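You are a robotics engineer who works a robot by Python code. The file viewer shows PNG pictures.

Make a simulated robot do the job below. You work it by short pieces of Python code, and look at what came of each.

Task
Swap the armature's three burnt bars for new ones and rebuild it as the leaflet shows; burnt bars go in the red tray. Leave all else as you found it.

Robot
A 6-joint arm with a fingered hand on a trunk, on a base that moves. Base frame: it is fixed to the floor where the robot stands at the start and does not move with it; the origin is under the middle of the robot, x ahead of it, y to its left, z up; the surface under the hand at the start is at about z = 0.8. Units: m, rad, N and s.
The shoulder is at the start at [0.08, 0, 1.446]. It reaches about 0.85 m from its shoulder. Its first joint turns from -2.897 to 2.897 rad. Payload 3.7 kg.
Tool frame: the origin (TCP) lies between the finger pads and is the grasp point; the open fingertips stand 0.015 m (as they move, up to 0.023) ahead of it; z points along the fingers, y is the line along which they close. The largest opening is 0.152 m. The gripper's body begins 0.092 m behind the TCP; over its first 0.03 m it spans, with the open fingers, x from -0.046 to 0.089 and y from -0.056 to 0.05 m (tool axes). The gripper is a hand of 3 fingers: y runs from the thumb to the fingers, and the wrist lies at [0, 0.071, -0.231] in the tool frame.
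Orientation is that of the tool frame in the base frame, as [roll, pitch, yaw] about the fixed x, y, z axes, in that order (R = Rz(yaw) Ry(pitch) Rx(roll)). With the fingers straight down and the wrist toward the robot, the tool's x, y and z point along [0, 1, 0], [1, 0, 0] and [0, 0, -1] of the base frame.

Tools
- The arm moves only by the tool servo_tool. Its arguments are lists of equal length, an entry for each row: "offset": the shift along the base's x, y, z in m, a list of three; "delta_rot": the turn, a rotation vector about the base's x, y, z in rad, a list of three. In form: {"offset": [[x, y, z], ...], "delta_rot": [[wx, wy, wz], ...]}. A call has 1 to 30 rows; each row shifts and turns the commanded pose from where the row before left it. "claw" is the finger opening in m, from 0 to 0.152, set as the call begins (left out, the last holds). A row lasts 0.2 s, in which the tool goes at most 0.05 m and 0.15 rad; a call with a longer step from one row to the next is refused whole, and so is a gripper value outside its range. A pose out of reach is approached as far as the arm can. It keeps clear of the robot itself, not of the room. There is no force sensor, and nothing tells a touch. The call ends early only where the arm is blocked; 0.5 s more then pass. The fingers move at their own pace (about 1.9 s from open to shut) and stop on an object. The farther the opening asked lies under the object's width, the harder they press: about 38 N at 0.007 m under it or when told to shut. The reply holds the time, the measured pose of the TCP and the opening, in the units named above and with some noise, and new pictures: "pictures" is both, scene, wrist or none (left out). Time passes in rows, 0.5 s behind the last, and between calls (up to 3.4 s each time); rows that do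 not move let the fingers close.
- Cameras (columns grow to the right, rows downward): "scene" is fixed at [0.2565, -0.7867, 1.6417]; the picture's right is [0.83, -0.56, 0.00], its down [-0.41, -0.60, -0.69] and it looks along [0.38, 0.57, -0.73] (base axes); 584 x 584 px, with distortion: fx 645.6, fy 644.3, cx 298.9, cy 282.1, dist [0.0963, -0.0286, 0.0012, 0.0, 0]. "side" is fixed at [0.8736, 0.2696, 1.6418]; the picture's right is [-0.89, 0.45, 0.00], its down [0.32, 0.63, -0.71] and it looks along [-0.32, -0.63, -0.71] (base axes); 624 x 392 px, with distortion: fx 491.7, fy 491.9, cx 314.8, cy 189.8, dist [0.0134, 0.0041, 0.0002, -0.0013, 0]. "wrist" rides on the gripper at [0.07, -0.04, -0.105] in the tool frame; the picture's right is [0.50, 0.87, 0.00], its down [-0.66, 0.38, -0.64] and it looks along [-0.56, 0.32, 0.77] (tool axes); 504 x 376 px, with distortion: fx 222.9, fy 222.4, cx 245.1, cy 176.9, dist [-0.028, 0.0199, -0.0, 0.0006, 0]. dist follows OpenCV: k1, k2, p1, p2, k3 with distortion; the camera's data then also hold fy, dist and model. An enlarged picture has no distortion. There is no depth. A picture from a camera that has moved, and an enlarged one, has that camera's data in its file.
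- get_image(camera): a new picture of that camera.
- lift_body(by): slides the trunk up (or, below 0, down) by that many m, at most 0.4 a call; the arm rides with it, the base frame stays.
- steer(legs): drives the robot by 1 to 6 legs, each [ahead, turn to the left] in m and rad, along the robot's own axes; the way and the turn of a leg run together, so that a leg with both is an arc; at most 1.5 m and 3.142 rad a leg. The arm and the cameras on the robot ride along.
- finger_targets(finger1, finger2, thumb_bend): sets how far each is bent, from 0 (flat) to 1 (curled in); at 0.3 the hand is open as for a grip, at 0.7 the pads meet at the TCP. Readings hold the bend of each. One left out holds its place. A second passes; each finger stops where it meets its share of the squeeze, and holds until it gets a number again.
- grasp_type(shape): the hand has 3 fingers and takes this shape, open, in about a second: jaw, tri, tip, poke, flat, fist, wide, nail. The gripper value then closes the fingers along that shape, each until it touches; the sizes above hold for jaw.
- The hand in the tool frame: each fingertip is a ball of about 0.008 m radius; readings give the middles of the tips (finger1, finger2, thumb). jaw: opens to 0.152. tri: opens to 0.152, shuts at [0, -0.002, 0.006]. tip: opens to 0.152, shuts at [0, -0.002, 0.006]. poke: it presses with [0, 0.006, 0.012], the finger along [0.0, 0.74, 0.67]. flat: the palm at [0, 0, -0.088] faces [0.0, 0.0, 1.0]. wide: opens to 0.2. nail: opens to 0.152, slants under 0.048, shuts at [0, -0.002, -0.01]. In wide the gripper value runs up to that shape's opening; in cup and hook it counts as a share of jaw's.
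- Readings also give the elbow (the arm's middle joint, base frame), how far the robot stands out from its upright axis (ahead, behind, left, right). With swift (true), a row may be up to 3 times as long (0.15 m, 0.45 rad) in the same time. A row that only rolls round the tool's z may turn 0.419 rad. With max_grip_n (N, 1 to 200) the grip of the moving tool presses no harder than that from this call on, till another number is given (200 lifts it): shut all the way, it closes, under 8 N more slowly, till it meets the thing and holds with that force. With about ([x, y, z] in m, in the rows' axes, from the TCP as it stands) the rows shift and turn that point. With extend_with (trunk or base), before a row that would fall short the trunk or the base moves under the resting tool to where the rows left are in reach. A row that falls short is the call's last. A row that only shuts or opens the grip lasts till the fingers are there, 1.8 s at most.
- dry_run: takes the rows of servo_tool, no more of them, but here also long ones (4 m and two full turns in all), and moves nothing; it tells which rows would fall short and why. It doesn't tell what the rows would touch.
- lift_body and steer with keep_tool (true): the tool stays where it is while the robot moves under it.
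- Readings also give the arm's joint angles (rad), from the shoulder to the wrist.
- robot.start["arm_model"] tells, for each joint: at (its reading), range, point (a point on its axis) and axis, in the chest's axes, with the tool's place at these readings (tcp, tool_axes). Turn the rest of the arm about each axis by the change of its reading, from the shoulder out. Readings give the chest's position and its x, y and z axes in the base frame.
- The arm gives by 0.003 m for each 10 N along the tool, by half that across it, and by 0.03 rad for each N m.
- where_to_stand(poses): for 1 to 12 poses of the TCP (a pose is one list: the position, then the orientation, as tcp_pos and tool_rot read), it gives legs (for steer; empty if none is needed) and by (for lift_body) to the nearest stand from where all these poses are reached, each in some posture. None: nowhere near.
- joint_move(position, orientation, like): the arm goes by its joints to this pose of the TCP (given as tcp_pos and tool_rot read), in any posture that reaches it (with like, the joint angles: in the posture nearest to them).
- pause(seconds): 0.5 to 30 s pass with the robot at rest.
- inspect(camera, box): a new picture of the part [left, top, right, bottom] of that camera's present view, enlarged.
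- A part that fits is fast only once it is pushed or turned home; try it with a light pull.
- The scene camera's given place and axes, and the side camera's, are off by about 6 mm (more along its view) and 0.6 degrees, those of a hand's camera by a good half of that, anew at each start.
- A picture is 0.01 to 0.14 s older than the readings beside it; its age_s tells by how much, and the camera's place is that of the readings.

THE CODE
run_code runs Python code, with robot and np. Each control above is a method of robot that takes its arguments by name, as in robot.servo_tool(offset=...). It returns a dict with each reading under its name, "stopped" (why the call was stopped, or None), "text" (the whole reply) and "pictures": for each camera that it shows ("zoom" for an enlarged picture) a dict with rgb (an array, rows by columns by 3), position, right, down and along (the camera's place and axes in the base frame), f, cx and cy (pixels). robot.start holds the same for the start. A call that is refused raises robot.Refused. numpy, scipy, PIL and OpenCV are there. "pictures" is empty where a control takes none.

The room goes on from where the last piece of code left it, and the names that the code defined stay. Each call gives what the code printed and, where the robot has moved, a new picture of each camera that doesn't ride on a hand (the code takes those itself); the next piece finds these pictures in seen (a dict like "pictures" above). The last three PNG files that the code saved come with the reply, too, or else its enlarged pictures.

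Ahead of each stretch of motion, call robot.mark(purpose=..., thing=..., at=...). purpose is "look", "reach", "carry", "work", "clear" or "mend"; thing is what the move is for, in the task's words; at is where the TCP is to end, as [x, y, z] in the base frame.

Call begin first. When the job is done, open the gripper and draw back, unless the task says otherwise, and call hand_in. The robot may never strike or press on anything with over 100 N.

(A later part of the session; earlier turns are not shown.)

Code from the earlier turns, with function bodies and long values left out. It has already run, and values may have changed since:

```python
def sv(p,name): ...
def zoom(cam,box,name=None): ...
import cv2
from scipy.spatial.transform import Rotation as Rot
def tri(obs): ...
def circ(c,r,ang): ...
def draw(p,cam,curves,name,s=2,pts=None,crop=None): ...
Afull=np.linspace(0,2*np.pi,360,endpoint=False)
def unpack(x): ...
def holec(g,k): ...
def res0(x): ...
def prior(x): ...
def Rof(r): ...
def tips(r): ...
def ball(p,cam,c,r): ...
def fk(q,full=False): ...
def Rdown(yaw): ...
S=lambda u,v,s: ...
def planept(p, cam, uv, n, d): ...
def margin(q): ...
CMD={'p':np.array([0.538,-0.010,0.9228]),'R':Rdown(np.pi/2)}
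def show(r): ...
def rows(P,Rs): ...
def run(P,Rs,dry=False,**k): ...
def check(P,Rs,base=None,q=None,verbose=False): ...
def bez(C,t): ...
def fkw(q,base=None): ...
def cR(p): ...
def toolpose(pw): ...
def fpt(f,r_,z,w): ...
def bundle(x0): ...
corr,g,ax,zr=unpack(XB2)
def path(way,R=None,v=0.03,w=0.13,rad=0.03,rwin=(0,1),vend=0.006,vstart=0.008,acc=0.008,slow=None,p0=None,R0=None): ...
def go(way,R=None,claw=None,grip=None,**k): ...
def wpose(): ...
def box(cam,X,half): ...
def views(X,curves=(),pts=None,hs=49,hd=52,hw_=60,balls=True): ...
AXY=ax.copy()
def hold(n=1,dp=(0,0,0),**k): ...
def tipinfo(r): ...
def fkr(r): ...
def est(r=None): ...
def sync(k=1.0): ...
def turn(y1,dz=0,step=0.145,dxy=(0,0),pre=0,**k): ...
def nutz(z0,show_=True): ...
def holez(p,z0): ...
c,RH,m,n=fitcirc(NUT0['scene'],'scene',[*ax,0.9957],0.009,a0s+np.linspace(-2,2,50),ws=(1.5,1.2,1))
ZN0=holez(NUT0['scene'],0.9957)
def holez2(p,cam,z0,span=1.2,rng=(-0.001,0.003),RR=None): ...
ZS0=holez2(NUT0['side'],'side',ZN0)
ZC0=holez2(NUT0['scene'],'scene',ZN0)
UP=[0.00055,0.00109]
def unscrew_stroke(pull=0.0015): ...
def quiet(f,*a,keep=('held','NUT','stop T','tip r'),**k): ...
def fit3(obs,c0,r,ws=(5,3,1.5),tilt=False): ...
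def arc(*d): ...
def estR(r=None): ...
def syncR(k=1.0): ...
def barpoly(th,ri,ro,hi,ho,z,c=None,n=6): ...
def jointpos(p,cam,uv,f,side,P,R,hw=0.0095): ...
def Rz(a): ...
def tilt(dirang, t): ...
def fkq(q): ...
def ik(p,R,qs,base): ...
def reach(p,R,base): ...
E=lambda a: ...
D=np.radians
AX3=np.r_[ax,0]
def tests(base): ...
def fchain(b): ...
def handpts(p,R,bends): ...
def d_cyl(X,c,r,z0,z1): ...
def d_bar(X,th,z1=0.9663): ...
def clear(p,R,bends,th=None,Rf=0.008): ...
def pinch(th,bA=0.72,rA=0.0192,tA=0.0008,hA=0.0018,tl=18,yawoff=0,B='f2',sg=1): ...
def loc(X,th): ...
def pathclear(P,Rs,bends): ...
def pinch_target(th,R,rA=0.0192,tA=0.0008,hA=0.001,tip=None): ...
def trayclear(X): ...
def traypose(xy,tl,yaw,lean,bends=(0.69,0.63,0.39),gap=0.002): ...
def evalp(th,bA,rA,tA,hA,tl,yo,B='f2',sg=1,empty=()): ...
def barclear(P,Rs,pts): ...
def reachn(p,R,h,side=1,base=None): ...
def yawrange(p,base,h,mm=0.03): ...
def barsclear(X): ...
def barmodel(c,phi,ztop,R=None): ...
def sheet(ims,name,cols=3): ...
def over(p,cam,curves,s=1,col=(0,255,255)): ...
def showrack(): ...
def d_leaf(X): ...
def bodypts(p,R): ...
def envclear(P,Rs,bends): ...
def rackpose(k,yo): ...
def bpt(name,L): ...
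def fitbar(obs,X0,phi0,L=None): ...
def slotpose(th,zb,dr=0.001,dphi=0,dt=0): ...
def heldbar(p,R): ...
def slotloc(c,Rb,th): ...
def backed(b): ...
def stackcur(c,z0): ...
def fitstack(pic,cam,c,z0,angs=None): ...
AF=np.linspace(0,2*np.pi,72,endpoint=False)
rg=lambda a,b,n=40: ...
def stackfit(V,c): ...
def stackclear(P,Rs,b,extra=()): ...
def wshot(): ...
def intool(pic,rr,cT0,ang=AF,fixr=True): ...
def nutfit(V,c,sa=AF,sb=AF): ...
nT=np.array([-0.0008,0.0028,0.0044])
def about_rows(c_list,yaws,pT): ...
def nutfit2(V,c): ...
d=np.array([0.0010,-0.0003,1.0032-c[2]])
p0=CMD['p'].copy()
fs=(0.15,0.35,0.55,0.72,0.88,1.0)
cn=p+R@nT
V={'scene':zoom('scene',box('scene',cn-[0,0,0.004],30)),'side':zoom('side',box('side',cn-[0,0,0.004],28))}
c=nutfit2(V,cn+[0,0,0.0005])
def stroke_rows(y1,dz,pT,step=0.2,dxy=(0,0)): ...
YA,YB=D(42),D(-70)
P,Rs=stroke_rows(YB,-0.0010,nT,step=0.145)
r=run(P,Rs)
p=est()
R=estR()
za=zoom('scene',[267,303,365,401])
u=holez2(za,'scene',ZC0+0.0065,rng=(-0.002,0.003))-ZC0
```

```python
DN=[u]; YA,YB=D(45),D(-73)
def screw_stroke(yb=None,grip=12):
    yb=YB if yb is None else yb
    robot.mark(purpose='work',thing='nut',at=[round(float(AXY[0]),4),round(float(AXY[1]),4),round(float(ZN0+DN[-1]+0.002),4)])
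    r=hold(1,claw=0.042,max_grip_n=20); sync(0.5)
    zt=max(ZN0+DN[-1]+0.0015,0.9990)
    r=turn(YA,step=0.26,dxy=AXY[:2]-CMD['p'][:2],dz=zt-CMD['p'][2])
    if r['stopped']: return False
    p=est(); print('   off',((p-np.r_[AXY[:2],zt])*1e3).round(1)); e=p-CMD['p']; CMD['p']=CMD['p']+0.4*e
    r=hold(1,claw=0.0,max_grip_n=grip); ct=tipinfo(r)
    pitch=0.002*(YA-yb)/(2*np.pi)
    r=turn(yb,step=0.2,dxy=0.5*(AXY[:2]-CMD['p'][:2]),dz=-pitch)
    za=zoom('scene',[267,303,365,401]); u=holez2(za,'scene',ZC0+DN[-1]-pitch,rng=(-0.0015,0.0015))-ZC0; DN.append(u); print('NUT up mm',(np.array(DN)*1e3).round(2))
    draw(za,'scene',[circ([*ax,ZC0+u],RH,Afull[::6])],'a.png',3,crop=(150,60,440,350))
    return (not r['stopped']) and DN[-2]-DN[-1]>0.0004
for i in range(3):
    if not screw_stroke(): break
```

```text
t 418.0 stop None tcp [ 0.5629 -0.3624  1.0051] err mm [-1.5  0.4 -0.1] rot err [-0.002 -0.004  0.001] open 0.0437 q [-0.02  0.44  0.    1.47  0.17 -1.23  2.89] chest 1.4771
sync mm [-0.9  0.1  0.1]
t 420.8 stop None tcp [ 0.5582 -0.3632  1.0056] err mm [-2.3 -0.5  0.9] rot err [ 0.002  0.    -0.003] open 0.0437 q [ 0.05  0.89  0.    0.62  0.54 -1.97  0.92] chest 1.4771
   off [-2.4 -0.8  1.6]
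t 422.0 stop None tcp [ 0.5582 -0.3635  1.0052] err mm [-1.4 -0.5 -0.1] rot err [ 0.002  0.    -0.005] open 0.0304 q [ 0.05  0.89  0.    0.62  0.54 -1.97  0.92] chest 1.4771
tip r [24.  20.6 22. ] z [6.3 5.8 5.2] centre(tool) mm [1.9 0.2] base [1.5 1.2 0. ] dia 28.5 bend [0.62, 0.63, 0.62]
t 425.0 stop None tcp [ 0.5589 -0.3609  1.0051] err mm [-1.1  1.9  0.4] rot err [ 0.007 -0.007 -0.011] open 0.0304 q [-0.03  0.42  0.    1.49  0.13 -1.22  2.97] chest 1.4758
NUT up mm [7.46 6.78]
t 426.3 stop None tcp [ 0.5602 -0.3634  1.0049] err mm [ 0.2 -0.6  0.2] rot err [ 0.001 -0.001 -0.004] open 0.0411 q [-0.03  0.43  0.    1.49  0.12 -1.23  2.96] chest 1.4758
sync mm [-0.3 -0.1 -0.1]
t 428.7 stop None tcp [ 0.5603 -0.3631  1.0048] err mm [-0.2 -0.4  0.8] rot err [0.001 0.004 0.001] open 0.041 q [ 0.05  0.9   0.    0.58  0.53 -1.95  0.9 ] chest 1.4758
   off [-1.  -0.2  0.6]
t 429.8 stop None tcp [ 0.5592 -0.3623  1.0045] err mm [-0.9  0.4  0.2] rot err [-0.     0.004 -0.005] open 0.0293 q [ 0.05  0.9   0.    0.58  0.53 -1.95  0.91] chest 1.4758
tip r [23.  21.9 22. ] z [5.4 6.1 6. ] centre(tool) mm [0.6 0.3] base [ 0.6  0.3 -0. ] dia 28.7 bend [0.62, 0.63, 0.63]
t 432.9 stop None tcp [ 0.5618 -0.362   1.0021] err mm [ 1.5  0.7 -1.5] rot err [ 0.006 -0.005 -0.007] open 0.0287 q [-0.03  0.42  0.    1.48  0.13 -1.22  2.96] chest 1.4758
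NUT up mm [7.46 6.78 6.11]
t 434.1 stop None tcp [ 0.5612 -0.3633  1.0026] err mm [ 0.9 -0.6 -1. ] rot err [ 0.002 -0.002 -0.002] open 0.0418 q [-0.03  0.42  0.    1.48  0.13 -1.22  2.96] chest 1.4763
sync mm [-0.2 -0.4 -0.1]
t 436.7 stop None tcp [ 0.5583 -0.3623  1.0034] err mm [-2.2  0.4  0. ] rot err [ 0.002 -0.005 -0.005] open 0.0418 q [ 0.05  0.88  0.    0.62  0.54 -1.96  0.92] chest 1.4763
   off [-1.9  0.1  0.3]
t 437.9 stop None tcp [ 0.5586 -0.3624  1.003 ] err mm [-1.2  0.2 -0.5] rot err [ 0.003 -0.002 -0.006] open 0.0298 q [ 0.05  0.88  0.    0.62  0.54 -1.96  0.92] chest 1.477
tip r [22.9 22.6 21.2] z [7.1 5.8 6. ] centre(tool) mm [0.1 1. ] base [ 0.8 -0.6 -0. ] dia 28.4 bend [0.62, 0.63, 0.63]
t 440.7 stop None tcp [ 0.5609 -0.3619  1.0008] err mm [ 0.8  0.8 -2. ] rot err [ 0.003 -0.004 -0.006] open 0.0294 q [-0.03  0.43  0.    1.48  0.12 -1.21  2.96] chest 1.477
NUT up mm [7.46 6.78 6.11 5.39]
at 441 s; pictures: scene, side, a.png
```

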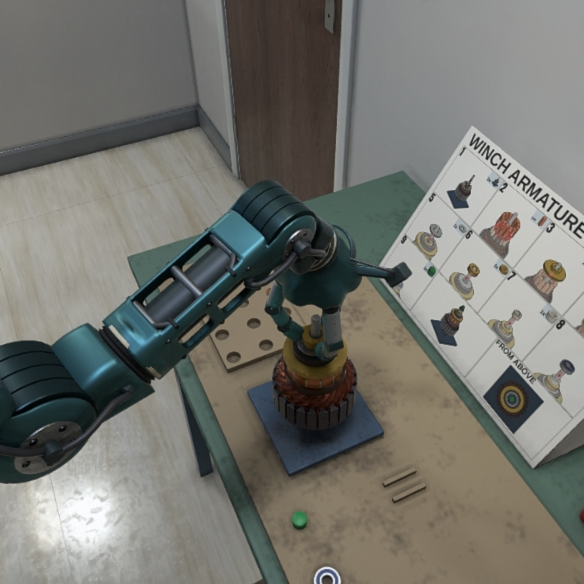

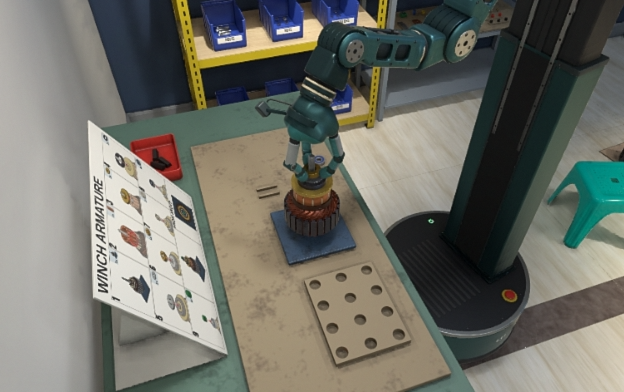

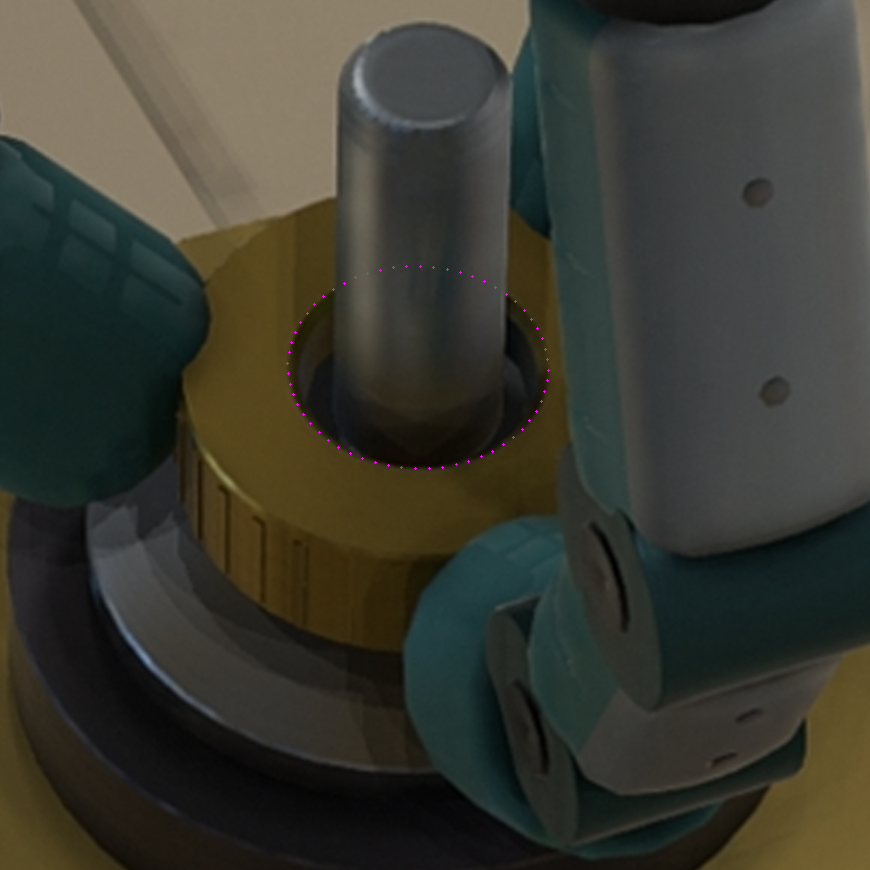

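```python
def screw_stroke(yb=None,grip=12):
    yb=YB if yb is None else yb
    robot.mark(purpose='work',thing='nut',at=[round(float(AXY[0]),4),round(float(AXY[1]),4),round(float(ZN0+DN[-1]+0.002),4)])
    r=hold(1,claw=0.042,max_grip_n=20); sync(0.4)
    zt=max(ZN0+DN[-1]+0.0015,0.9992)
    r=turn(YA,step=0.26,dxy=AXY[:2]+[0.0014,0]-CMD['p'][:2],dz=zt-CMD['p'][2])
    if r['stopped']: return False
    p=est(); print('   off',((p-np.r_[AXY[:2],zt])*1e3).round(1))
    r=hold(1,claw=0.0,max_grip_n=grip); ct=tipinfo(r)
    pitch=0.002*(YA-yb)/(2*np.pi)
    r=turn(yb,step=0.2,dxy=[-0.0018*(YA-yb)/(YA-YB),0],dz=-pitch if zt>0.9993 else 0)
    za=zoom('scene',[267,303,365,401]); u=holez2(za,'scene',ZC0+DN[-1]-pitch,rng=(-0.0015,0.0015))-ZC0; DN.append(u); print('NUT up mm',(np.array(DN)*1e3).round(2))
    draw(za,'scene',[circ([*ax,ZC0+u],RH,Afull[::6])],'a.png',3,crop=(150,60,440,350))
    return (not r['stopped']) and DN[-2]-DN[-1]>0.0004
for i in range(7):
    if DN[-1]<0.0011 or not screw_stroke(): break
```

```text
t 442.1 stop None tcp [ 0.5597 -0.3627  1.0018] err mm [-0.4 -0.  -1. ] rot err [ 0.002 -0.001 -0.002] open 0.0421 q [-0.03  0.43  0.    1.48  0.13 -1.22  2.96] chest 1.477
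sync mm [-0.   0.2 -0.2]
t 444.5 stop None tcp [ 0.561  -0.3615  1.001 ] err mm [-0.9  1.2 -1.6] rot err [ 0.01   0.003 -0.003] open 0.0418 q [ 0.05  0.91  0.    0.55  0.53 -1.93  0.89] chest 1.477
   off [ 0.   1.3 -0.9]
t 445.6 stop None tcp [ 0.5602 -0.3615  1.0015] err mm [-1.7  1.2 -1.1] rot err [ 0.004  0.004 -0.006] open 0.0308 q [ 0.05  0.91  0.    0.55  0.53 -1.93  0.9 ] chest 1.477
tip r [21.5 23.7 21.3] z [5.9 6.1 5.2] centre(tool) mm [-1.2  0.9] base [-0.3 -1.5 -0. ] dia 28.4 bend [0.63, 0.62, 0.62]
t 448.7 stop None tcp [ 0.5616 -0.3639  1.    ] err mm [ 1.5 -1.2 -2. ] rot err [ 0.005 -0.007 -0.011] open 0.0294 q [-0.03  0.42  0.    1.48  0.12 -1.2   2.97] chest 1.4755
NUT up mm [7.46 6.78 6.11 5.39 4.72]
t 450.0 stop None tcp [ 0.5584 -0.3629  1.0008] err mm [-1.7 -0.2 -1.2] rot err [ 0.006 -0.001 -0.005] open 0.0407 q [-0.03  0.42  0.    1.48  0.12 -1.21  2.96] chest 1.4759
sync mm [-0.6 -0.  -0.6]
t 452.4 stop None tcp [ 0.5614 -0.3619  1.0027] err mm [-0.5  0.8  0.7] rot err [-0.004 -0.001 -0.003] open 0.0405 q [ 0.04  0.92  0.    0.53  0.52 -1.92  0.89] chest 1.4759
   off [0.8 0.9 0.3]
t 453.5 stop None tcp [ 0.5613 -0.3621  1.0026] err mm [-0.6  0.6  0.6] rot err [-0.005  0.001 -0.007] open 0.0295 q [ 0.04  0.92  0.    0.53  0.52 -1.92  0.9 ] chest 1.4759
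tip r [22.2 24.  24.4] z [6.5 5.9 6.2] centre(tool) mm [-1.1 -0.8] base [-1.3 -0.1  0. ] dia 31.1 bend [0.63, 0.62, 0.61]
t 456.6 stop None tcp [ 0.5604 -0.3632  1.0013] err mm [ 0.3 -0.5 -0. ] rot err [-0.001 -0.004 -0.009] open 0.0299 q [-0.03  0.42  0.    1.48  0.12 -1.21  2.97] chest 1.4761
NUT up mm [7.46 6.78 6.11 5.39 4.72 4.12]
t 457.9 stop None tcp [ 0.5583 -0.3619  0.9999] err mm [-1.8  0.8 -1.4] rot err [-0.004 -0.002 -0.005] open 0.0407 q [-0.04  0.42  0.    1.48  0.12 -1.21  2.97] chest 1.4766
sync mm [-0.7  0.3 -0.3]
t 460.2 stop None tcp [ 0.5621 -0.3633  1.0008] err mm [ 0.2 -0.6 -0.6] rot err [ 0.003 -0.001 -0.001] open 0.041 q [ 0.05  0.93  0.    0.52  0.53 -1.92  0.88] chest 1.4766
   off [ 2.  -0.4  0.5]
t 461.3 stop None tcp [ 0.5623 -0.3637  1.0007] err mm [ 0.4 -1.  -0.7] rot err [ 0.003  0.001 -0.004] open 0.0299 q [ 0.05  0.93  0.    0.52  0.53 -1.91  0.88] chest 1.4766
tip r [20.7 22.8 25.4] z [5.8 6.3 5.7] centre(tool) mm [-1.2 -2.4] base [-2.5  0.9  0. ] dia 30.1 bend [0.64, 0.62, 0.61]
t 464.4 stop None tcp [ 0.5592 -0.3632  1.0012] err mm [-0.9 -0.5  0.5] rot err [ 0.004 -0.004 -0.012] open 0.0296 q [-0.03  0.42  0.    1.48  0.12 -1.21  2.97] chest 1.4762
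NUT up mm [7.46 6.78 6.11 5.39 4.72 4.12 3.49]
t 465.6 stop None tcp [ 0.5601 -0.3621  0.9998] err mm [-0.   0.6 -0.9] rot err [ 0.002 -0.002 -0.005] open 0.0414 q [-0.03  0.42  0.    1.47  0.12 -1.21  2.96] chest 1.4765
sync mm [-0.1  0.3 -0.4]
t 468.0 stop None tcp [ 0.5619 -0.3615  0.9998] err mm [-0.   1.2 -0.9] rot err [ 0.004 -0.002 -0.004] open 0.0414 q [ 0.05  0.92  0.    0.55  0.53 -1.93  0.89] chest 1.4765
   off [0.9 0.8 0.6]
t 469.1 stop None tcp [ 0.5616 -0.3616  0.9993] err mm [-0.3  1.1 -1.4] rot err [ 0.003 -0.001 -0.008] open 0.0284 q [ 0.05  0.91  0.    0.55  0.53 -1.92  0.9 ] chest 1.4765
tip r [21.2 22.9 23.1] z [5.6 5.8 6. ] centre(tool) mm [-1.  -0.7] base [-1.2 -0.2 -0. ] dia 28.9 bend [0.63, 0.62, 0.63]
t 472.1 stop None tcp [ 0.5603 -0.3626  1.0011] err mm [0.2 0.1 1. ] rot err [-0.001 -0.003 -0.011] open 0.0273 q [-0.03  0.42  0.    1.48  0.12 -1.2   2.97] chest 1.4765
NUT up mm [7.46 6.78 6.11 5.39 4.72 4.12 3.49 2.77]
t 473.3 stop None tcp [ 0.5595 -0.3629  0.9988] err mm [-0.6 -0.2 -1.3] rot err [-0.002 -0.001 -0.009] open 0.0429 q [-0.03  0.42  0.    1.47  0.12 -1.2   2.97] chest 1.4765
sync mm [-0.3  0.  -0.4]
t 475.7 stop None tcp [ 0.5607 -0.3628  0.9985] err mm [-1.2 -0.1 -1.5] rot err [ 0.004 -0.002 -0.004] open 0.0429 q [ 0.05  0.92  0.    0.53  0.53 -1.92  0.89] chest 1.4765
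   off [-0.1  0.4 -1.6]
t 476.8 stop None tcp [ 0.5609 -0.3629  0.9987] err mm [-1.  -0.2 -1.3] rot err [ 0.003 -0.002 -0.008] open 0.0307 q [ 0.05  0.92  0.    0.54  0.53 -1.91  0.89] chest 1.4765
tip r [23.2 25.3 23.3] z [7.2 6.3 4.7] centre(tool) mm [-1.2  0.6] base [-0.4 -1.3 -0. ] dia 31.9 bend [0.62, 0.61, 0.62]
t 480.0 stop None tcp [ 0.5602 -0.3628  0.9986] err mm [ 0.1 -0.1 -0.8] rot err [-0.004 -0.004 -0.011] open 0.0303 q [-0.03  0.42  0.    1.47  0.11 -1.2   2.97] chest 1.476
NUT up mm [7.46 6.78 6.11 5.39 4.72 4.12 3.49 2.77 2.1 ]
t 481.0 stop None tcp [ 0.5592 -0.3626  1.0002] err mm [-0.9  0.1  0.8] rot err [-0.003 -0.001 -0.011] open 0.0438 q [-0.04  0.42  0.    1.47  0.11 -1.21  2.97] chest 1.4755
sync mm [-0.3  0.2  0. ]
t 483.7 stop None tcp [ 0.562  -0.3631  0.9978] err mm [ 0.1 -0.4 -1.5] rot err [ 0.005  0.    -0.008] open 0.0437 q [ 0.05  0.92  0.    0.51  0.53 -1.9   0.88] chest 1.4755
   off [ 1.  -0.5 -1.3]
t 484.8 stop None tcp [ 0.562  -0.3633  0.9981] err mm [ 0.1 -0.6 -1.2] rot err [ 0.002  0.002 -0.01 ] open 0.0302 q [ 0.05  0.92  0.    0.51  0.53 -1.9   0.89] chest 1.4755
tip r [23.6 24.3 24.1] z [5.6 6.5 5.7] centre(tool) mm [-0.4 -0.1] base [-0.4 -0.2  0. ] dia 32.0 bend [0.62, 0.62, 0.62]
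t 487.9 stop None tcp [ 0.5599 -0.3637  0.9983] err mm [-0.2 -1.  -0.4] rot err [ 0.001  0.002 -0.011] open 0.0307 q [-0.03  0.43  0.    1.47  0.12 -1.2   2.97] chest 1.4755
NUT up mm [7.46 6.78 6.11 5.39 4.72 4.12 3.49 2.77 2.1  1.38]
t 488.9 stop None tcp [ 0.5596 -0.3637  0.9979] err mm [-0.5 -1.  -0.8] rot err [-0.001 -0.003 -0.008] open 0.0436 q [-0.03  0.42  0.    1.47  0.12 -1.2   2.97] chest 1.4755
sync mm [-0.1 -0.3 -0.2]
t 491.4 stop None tcp [ 0.5607 -0.3618  0.9988] err mm [-1.2  0.9 -0.4] rot err [ 0.004 -0.    -0.   ] open 0.0428 q [ 0.05  0.92  0.    0.51  0.53 -1.91  0.88] chest 1.4755
   off [ 0.4  0.2 -0.7]
t 492.5 stop None tcp [ 0.5608 -0.3618  0.9988] err mm [-1.1  0.9 -0.4] rot err [ 0.002 -0.001 -0.007] open 0.0309 q [ 0.05  0.92  0.    0.52  0.53 -1.91  0.88] chest 1.4755
tip r [23.3 24.3 22.9] z [6.3 6.  6. ] centre(tool) mm [-0.5  0.6] base [ 0.1 -0.8 -0. ] dia 31.0 bend [0.62, 0.61, 0.62]
t 495.5 stop None tcp [ 0.5608 -0.3625  0.9991] err mm [ 0.7  0.2 -0.1] rot err [-0.004 -0.002 -0.013] open 0.03 q [-0.04  0.43  0.    1.47  0.11 -1.2   2.97] chest 1.4755
NUT up mm [7.46 6.78 6.11 5.39 4.72 4.12 3.49 2.77 2.1  1.38 0.74]
at 495 s; pictures: scene, side, a.png
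```

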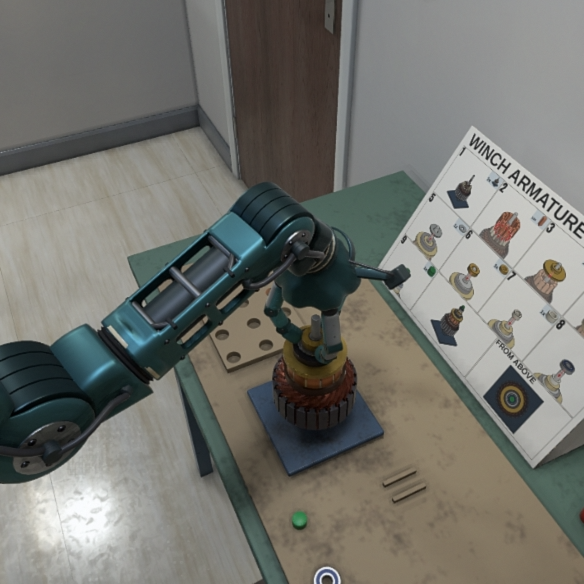

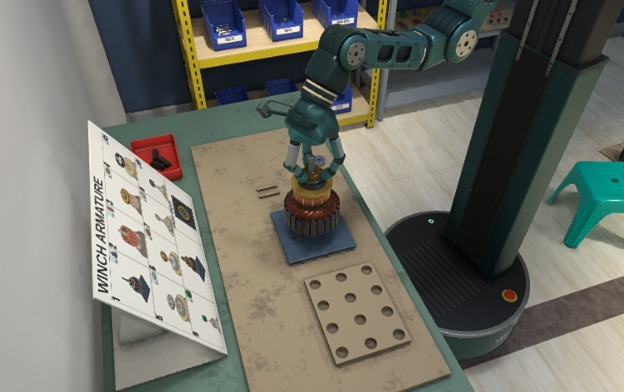

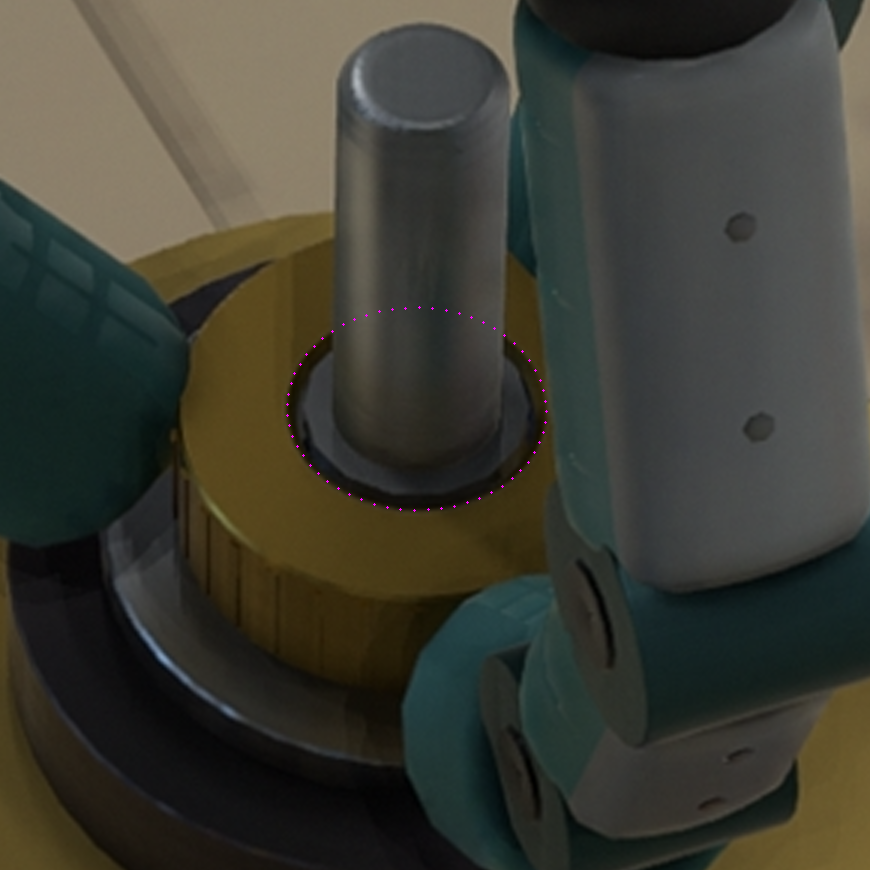

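```python
def platepose(name=None):
    z=zoom('scene',[270,400,400,484]); return z
PL0=platepose()
screw_stroke()
PL1=platepose()
def shift(a,b,u,v,h=30):
    A=cv2.cvtColor(a['rgb'],cv2.COLOR_RGB2Lab)[...,2].astype(np.float32); B=cv2.cvtColor(b['rgb'],cv2.COLOR_RGB2Lab)[...,2].astype(np.float32)
    A=cv2.GaussianBlur(A,(0,0),1.2); B=cv2.GaussianBlur(B,(0,0),1.2)
    T=A[v-h:v+h,u-h:u+h]; m=cv2.matchTemplate(B,T,cv2.TM_CCOEFF_NORMED); _,mx,_,l=cv2.minMaxLoc(m); return (l[0]-u+h,l[1]-v+h,round(mx,2))
sheet([PL0['rgb'],PL1['rgb']],'b.png',2); print(PL0['rgb'].shape)
```

```text
t 496.7 stop None tcp [ 0.5595 -0.363   0.9979] err mm [-0.6 -0.3 -1.3] rot err [-0.002 -0.001 -0.011] open 0.0426 q [-0.03  0.42  0.    1.47  0.11 -1.2   2.97] chest 1.4755
sync mm [-0.3  0.  -0.5]
t 499.3 stop None tcp [ 0.5604 -0.3623  0.9997] err mm [-1.5  0.4  0.5] rot err [-0.003 -0.    -0.012] open 0.0423 q [ 0.05  0.91  0.    0.54  0.53 -1.92  0.9 ] chest 1.4755
   off [-0.3  0.4  0.1]
t 500.5 stop None tcp [ 0.5609 -0.3623  1.0001] err mm [-1.   0.4  0.9] rot err [-0.005 -0.002 -0.012] open 0.0292 q [ 0.04  0.92  0.    0.54  0.53 -1.92  0.9 ] chest 1.4755
tip r [22.9 23.8 21.6] z [5.4 6.2 5.6] centre(tool) mm [-0.5  1.2] base [ 0.5 -1.2  0. ] dia 29.6 bend [0.62, 0.61, 0.62]
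t 503.6 stop None tcp [ 0.5593 -0.3618  0.9982] err mm [-0.8  0.9 -1. ] rot err [-0.002 -0.002 -0.01 ] open 0.0293 q [-0.04  0.42  0.    1.48  0.11 -1.2   2.97] chest 1.4759
NUT up mm [7.46 6.78 6.11 5.39 4.72 4.12 3.49 2.77 2.1  1.38 0.74 0.19]
(584, 584, 3)
at 504 s; pictures: scene, side, a.png, b.png
```

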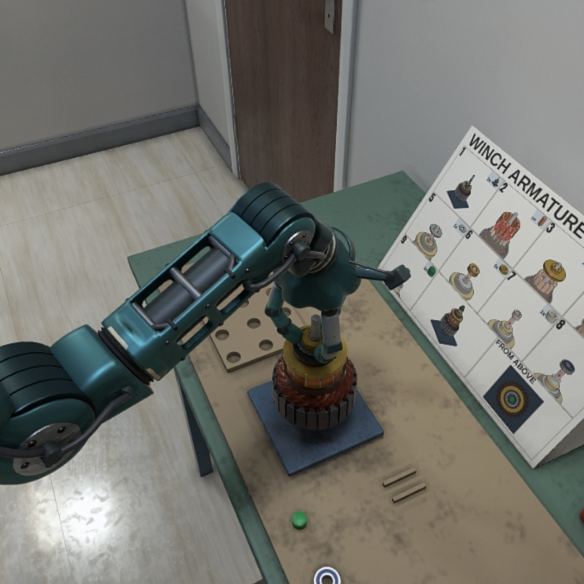

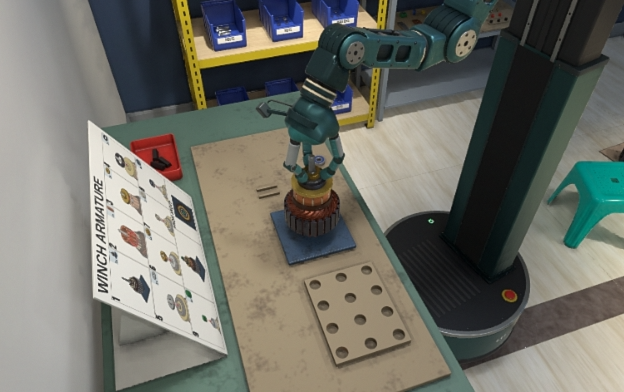

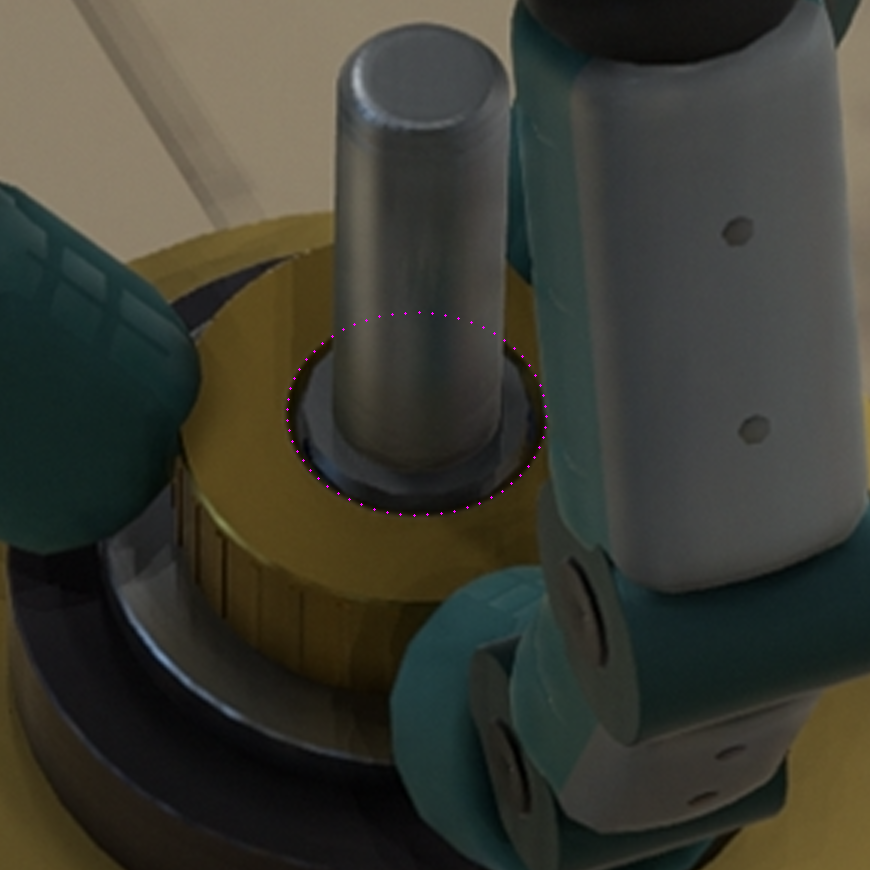

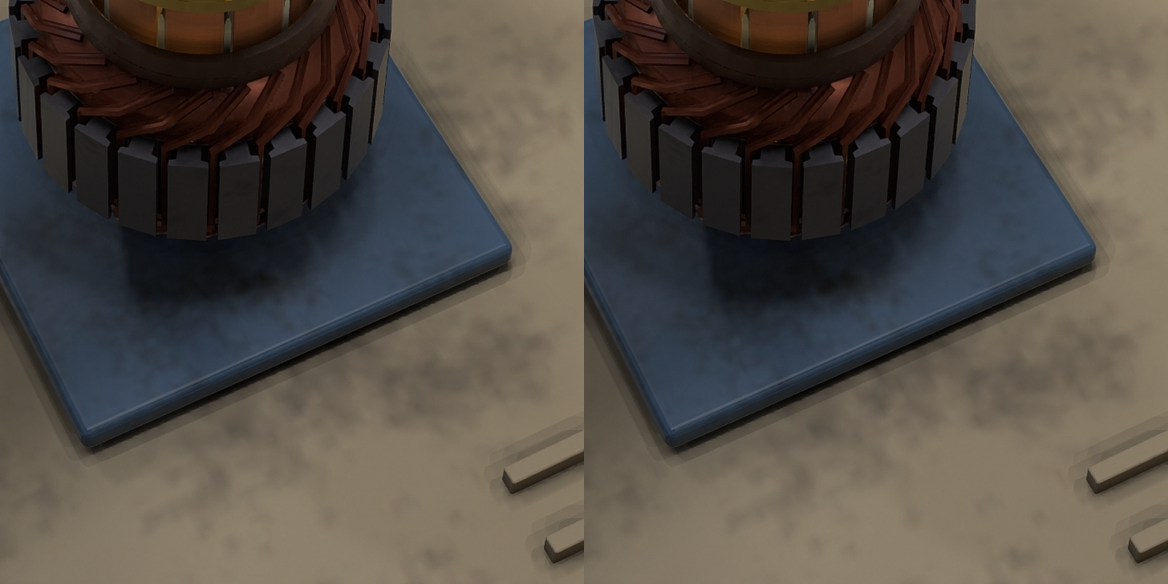

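```python
r=hold(1,claw=0.042,max_grip_n=20); sync(0.4)
r=turn(D(5),step=0.26,dxy=AXY[:2]+[0.0006,0]-CMD['p'][:2],dz=0.9990-CMD['p'][2]); p=est(); print('off',((p-np.r_[AXY[:2],0.999])*1e3).round(1))
r=hold(1,claw=0.0,max_grip_n=32); tipinfo(r)
KB=[205,120,285,180]
K=[zoom('wrist',KB)]; RE=[Rot.from_matrix(estR()@CMD['R'].T).as_rotvec()[2]]
def tstep(deg):
    y0=Rot.from_matrix(CMD['R']).as_euler('xyz')[2]
    r=turn(y0-D(deg),step=0.1); tipinfo(r); K.append(zoom('wrist',KB)); RE.append(Rot.from_matrix(estR()@CMD['R'].T).as_rotvec()[2])
    PL=platepose(); print('plate shift px',shift(PL0,PL,90,425),shift(PL0,PL,495,250),'yaw lag',np.round(RE,3))
    sheet([k['rgb'] for k in K],'c.png',3); return r
r=tstep(25)
```

```text
t 504.7 stop None tcp [ 0.5595 -0.3627  0.9993] err mm [-0.6 -0.   0.1] rot err [-0.003 -0.007 -0.009] open 0.0405 q [-0.04  0.42  0.    1.48  0.11 -1.21  2.97] chest 1.4752
sync mm [-0.2  0.2  0.4]
t 506.7 stop None tcp [ 0.5623 -0.3623  0.9969] err mm [ 1.2  0.4 -2.1] rot err [ 0.004 -0.002 -0.012] open 0.0413 q [ 0.09  0.67  0.    1.03  0.71 -1.72  1.59] chest 1.4752
off [ 0.6  0.3 -1.5]
t 507.8 stop None tcp [ 0.561  -0.3628  0.9985] err mm [-0.1 -0.1 -0.5] rot err [ 0.001 -0.001 -0.013] open 0.0288 q [ 0.09  0.67  0.    1.03  0.7  -1.72  1.59] chest 1.4747
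tip r [22.5 24.1 22. ] z [7.7 7.5 6.5] centre(tool) mm [-0.9  0.9] base [-0.9 -0.9 -0. ] dia 29.8 bend [0.62, 0.62, 0.62]
t 509.6 stop None tcp [ 0.5598 -0.3636  0.9977] err mm [-1.3 -0.9 -1.3] rot err [-0.001  0.002 -0.006] open 0.0289 q [ 0.08  0.56  0.    1.24  0.64 -1.52  2.  ] chest 1.4766
tip r [20.2 20.  19.3] z [5.2 5.3 4.1] centre(tool) mm [0.2 0.5] base [-0.  -0.6  0. ] dia 23.7 bend [0.65, 0.64, 0.63]
plate shift px (0, 1, 0.99) (0, 0, 1.0) yaw lag [-0.012 -0.007]
at 510 s; pictures: scene, side, c.png
```

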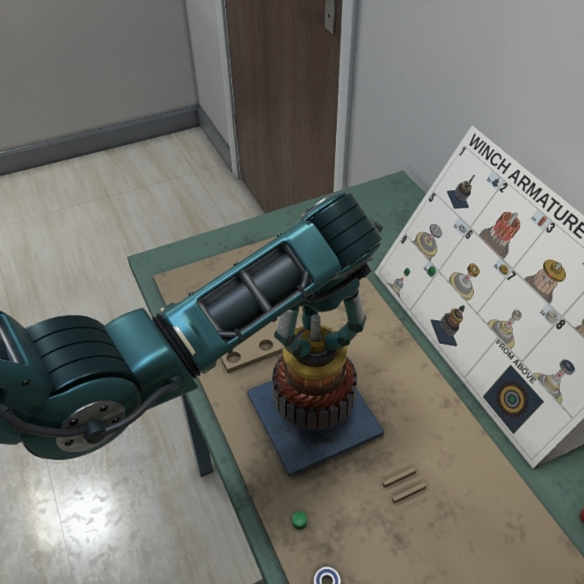

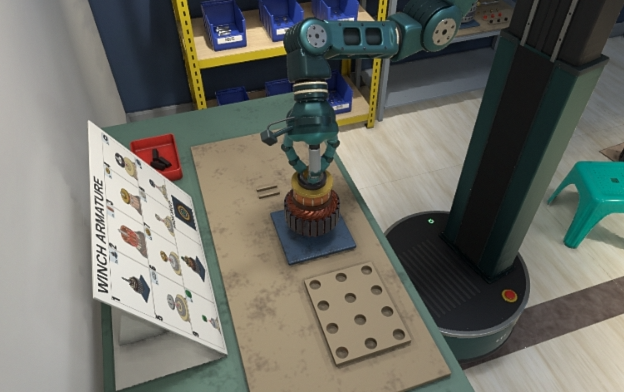

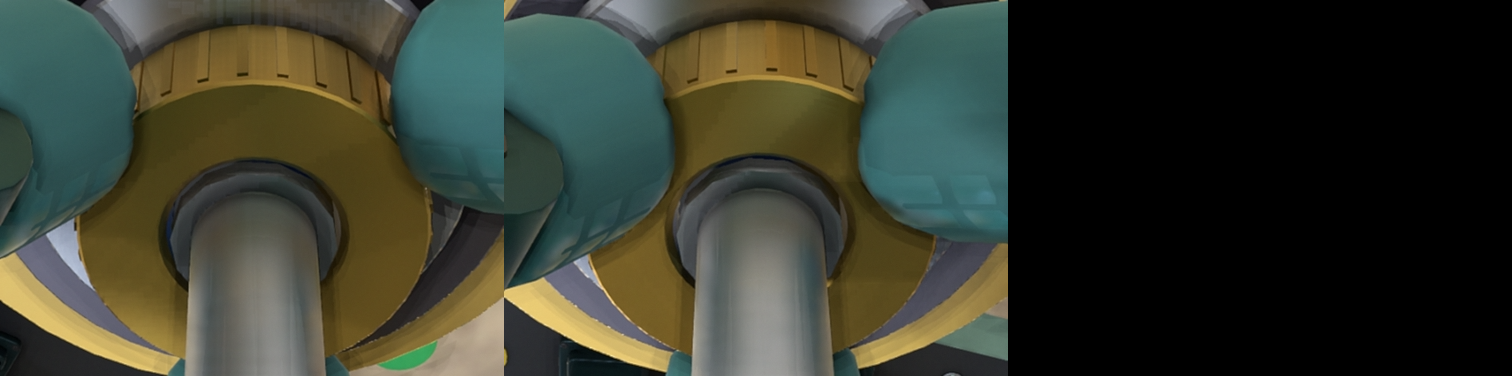

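```python
KS=[zoom('scene',[290,325,342,377])]
r=tstep(11); KS.append(zoom('scene',[290,325,342,377]))
sheet([k['rgb'] for k in KS],'b.png',2)
za=zoom('scene',[267,303,365,401]); print(holez2(za,'scene',ZC0,rng=(-0.0015,0.0015),span=0.8)-ZC0)
```

```text
t 510.7 stop None tcp [ 0.5598 -0.3636  0.9977] err mm [-1.3 -0.9 -1.3] rot err [-0.003  0.006 -0.008] open 0.0289 q [ 0.06  0.52  0.    1.31  0.58 -1.43  2.18] chest 1.4766
tip r [20.2 20.  19.3] z [5.2 5.3 4.1] centre(tool) mm [0.2 0.5] base [-0.1 -0.5  0. ] dia 23.7 bend [0.65, 0.64, 0.63]
plate shift px (0, 1, 0.99) (0, 0, 1.0) yaw lag [-0.012 -0.007 -0.006]
-5.999999999994898e-05
at 511 s; pictures: scene, side, c.png, b.png
```

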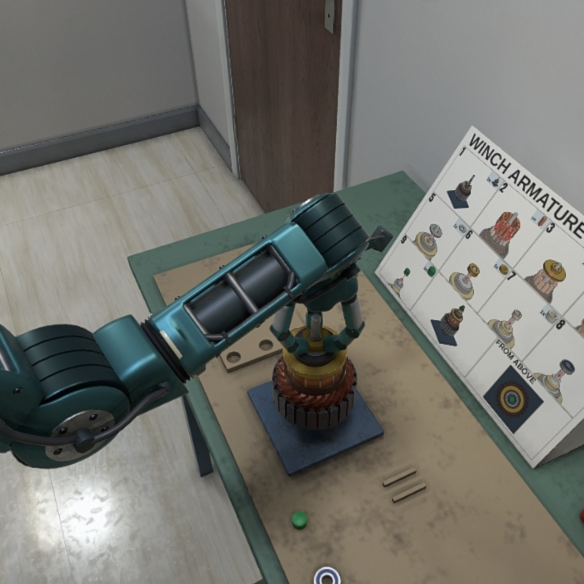

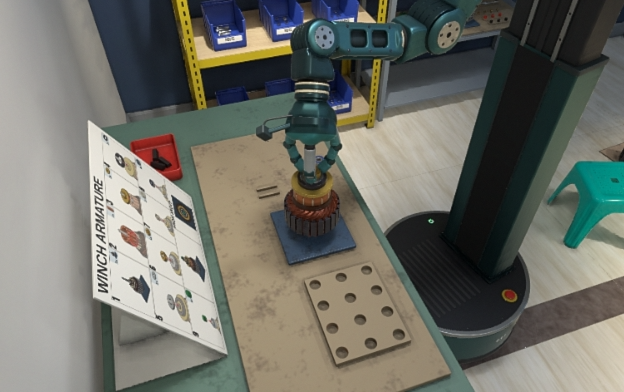

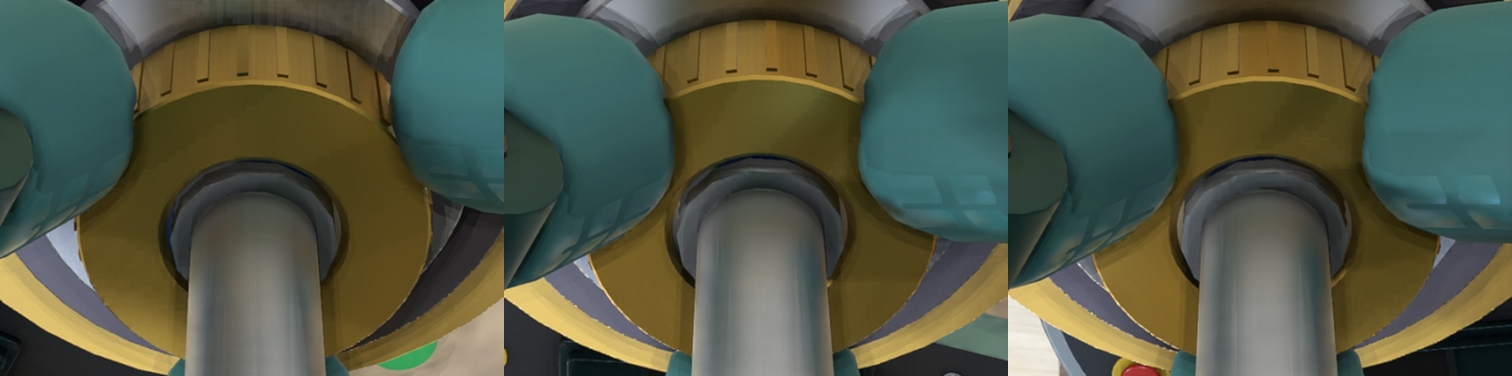

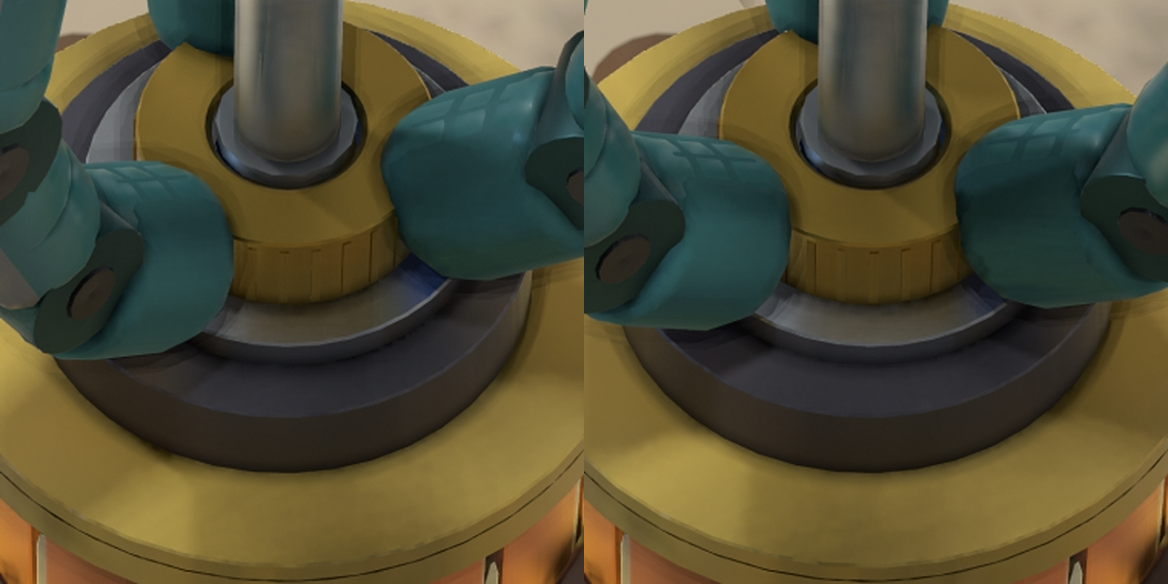

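```python
r=tstep(12); KS.append(zoom('scene',[290,325,342,377]))
sheet([k['rgb'] for k in KS[-2:]],'b.png',2); sheet([k['rgb'] for k in K[-2:]],'c.png',2)
za=zoom('scene',[267,303,365,401]); print(holez2(za,'scene',ZC0,rng=(-0.0015,0.0015),span=0.8)-ZC0)
```

```text
t 512.0 stop None tcp [ 0.5596 -0.3636  0.9977] err mm [-1.5 -0.9 -1.3] rot err [-0.003  0.002 -0.006] open 0.0289 q [ 0.04  0.48  0.    1.38  0.48 -1.34  2.38] chest 1.4767
tip r [20.2 20.  19.3] z [5.2 5.3 4.1] centre(tool) mm [0.2 0.5] base [-0.3 -0.5  0. ] dia 23.7 bend [0.65, 0.64, 0.63]
plate shift px (0, 0, 1.0) (0, 0, 1.0) yaw lag [-0.012 -0.007 -0.006 -0.004]
-9.999999999998899e-05
at 512 s; pictures: scene, side, b.png, c.png
```

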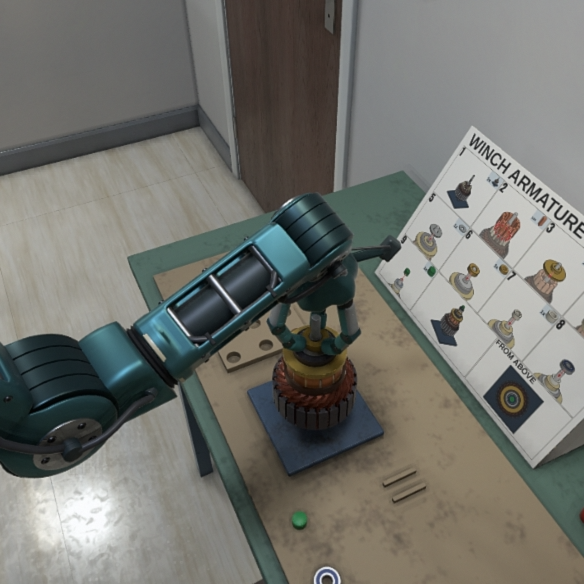

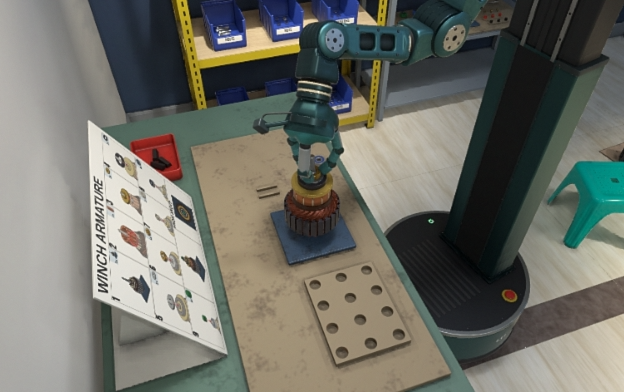

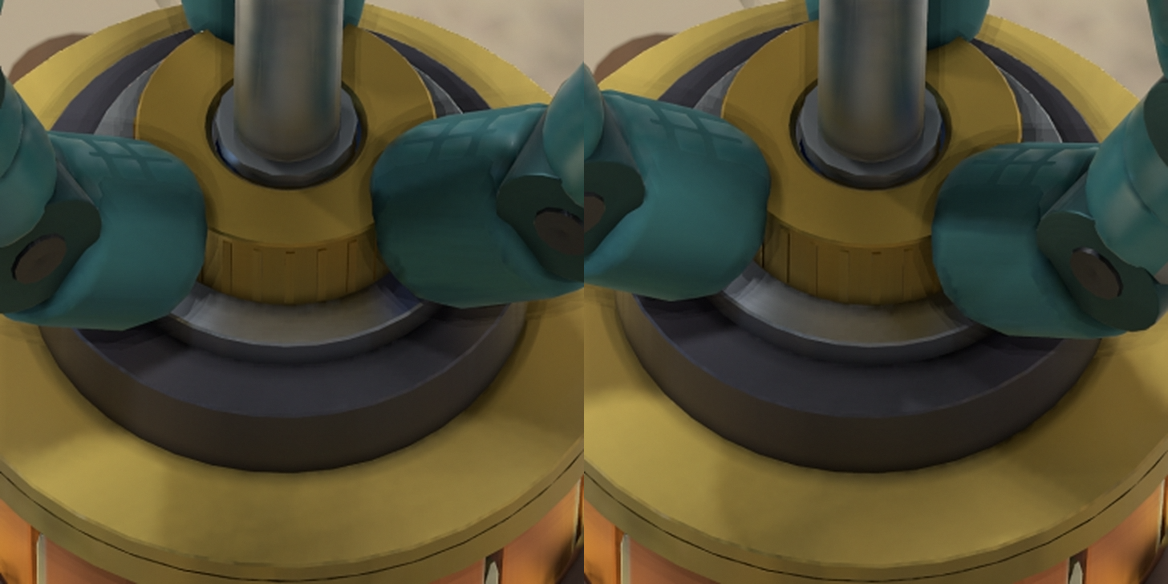

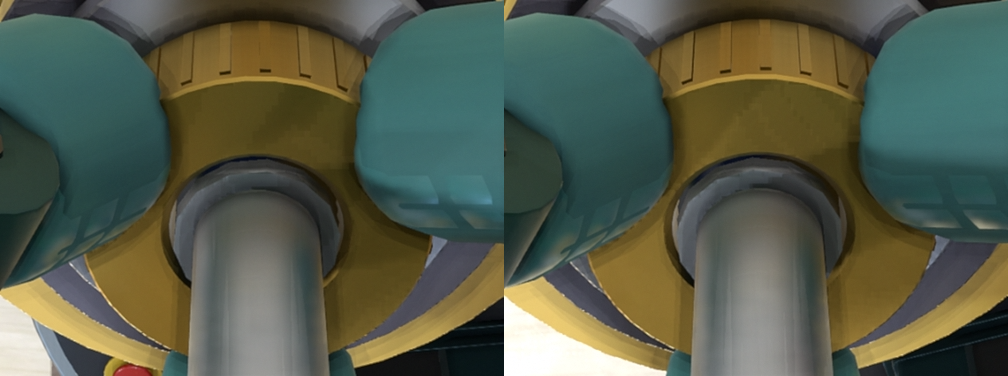

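```python
import inspect as _i
robot.mark(purpose="work",thing="nut",at=[0.5605,-0.3627,0.998])
r=tstep(13)
KS.append(zoom('scene',[290,325,342,377]))
sheet([k['rgb'] for k in KS],'a.png',3)
print(len(K),len(KS))
```

```text
t 513.4 stop None tcp [ 0.5596 -0.3635  0.9976] err mm [-1.5 -0.8 -1.4] rot err [ 0.005  0.004 -0.005] open 0.0289 q [ 0.02  0.45  0.    1.43  0.35 -1.27  2.62] chest 1.4765
tip r [20.2 20.  19.3] z [5.2 5.3 4.1] centre(tool) mm [0.2 0.5] base [-0.4 -0.4 -0. ] dia 23.7 bend [0.65, 0.64, 0.63]
plate shift px (0, 0, 1.0) (0, 0, 1.0) yaw lag [-0.012 -0.007 -0.006 -0.004 -0.003]
5 4
at 513 s; pictures: scene, side, c.png, a.png
```

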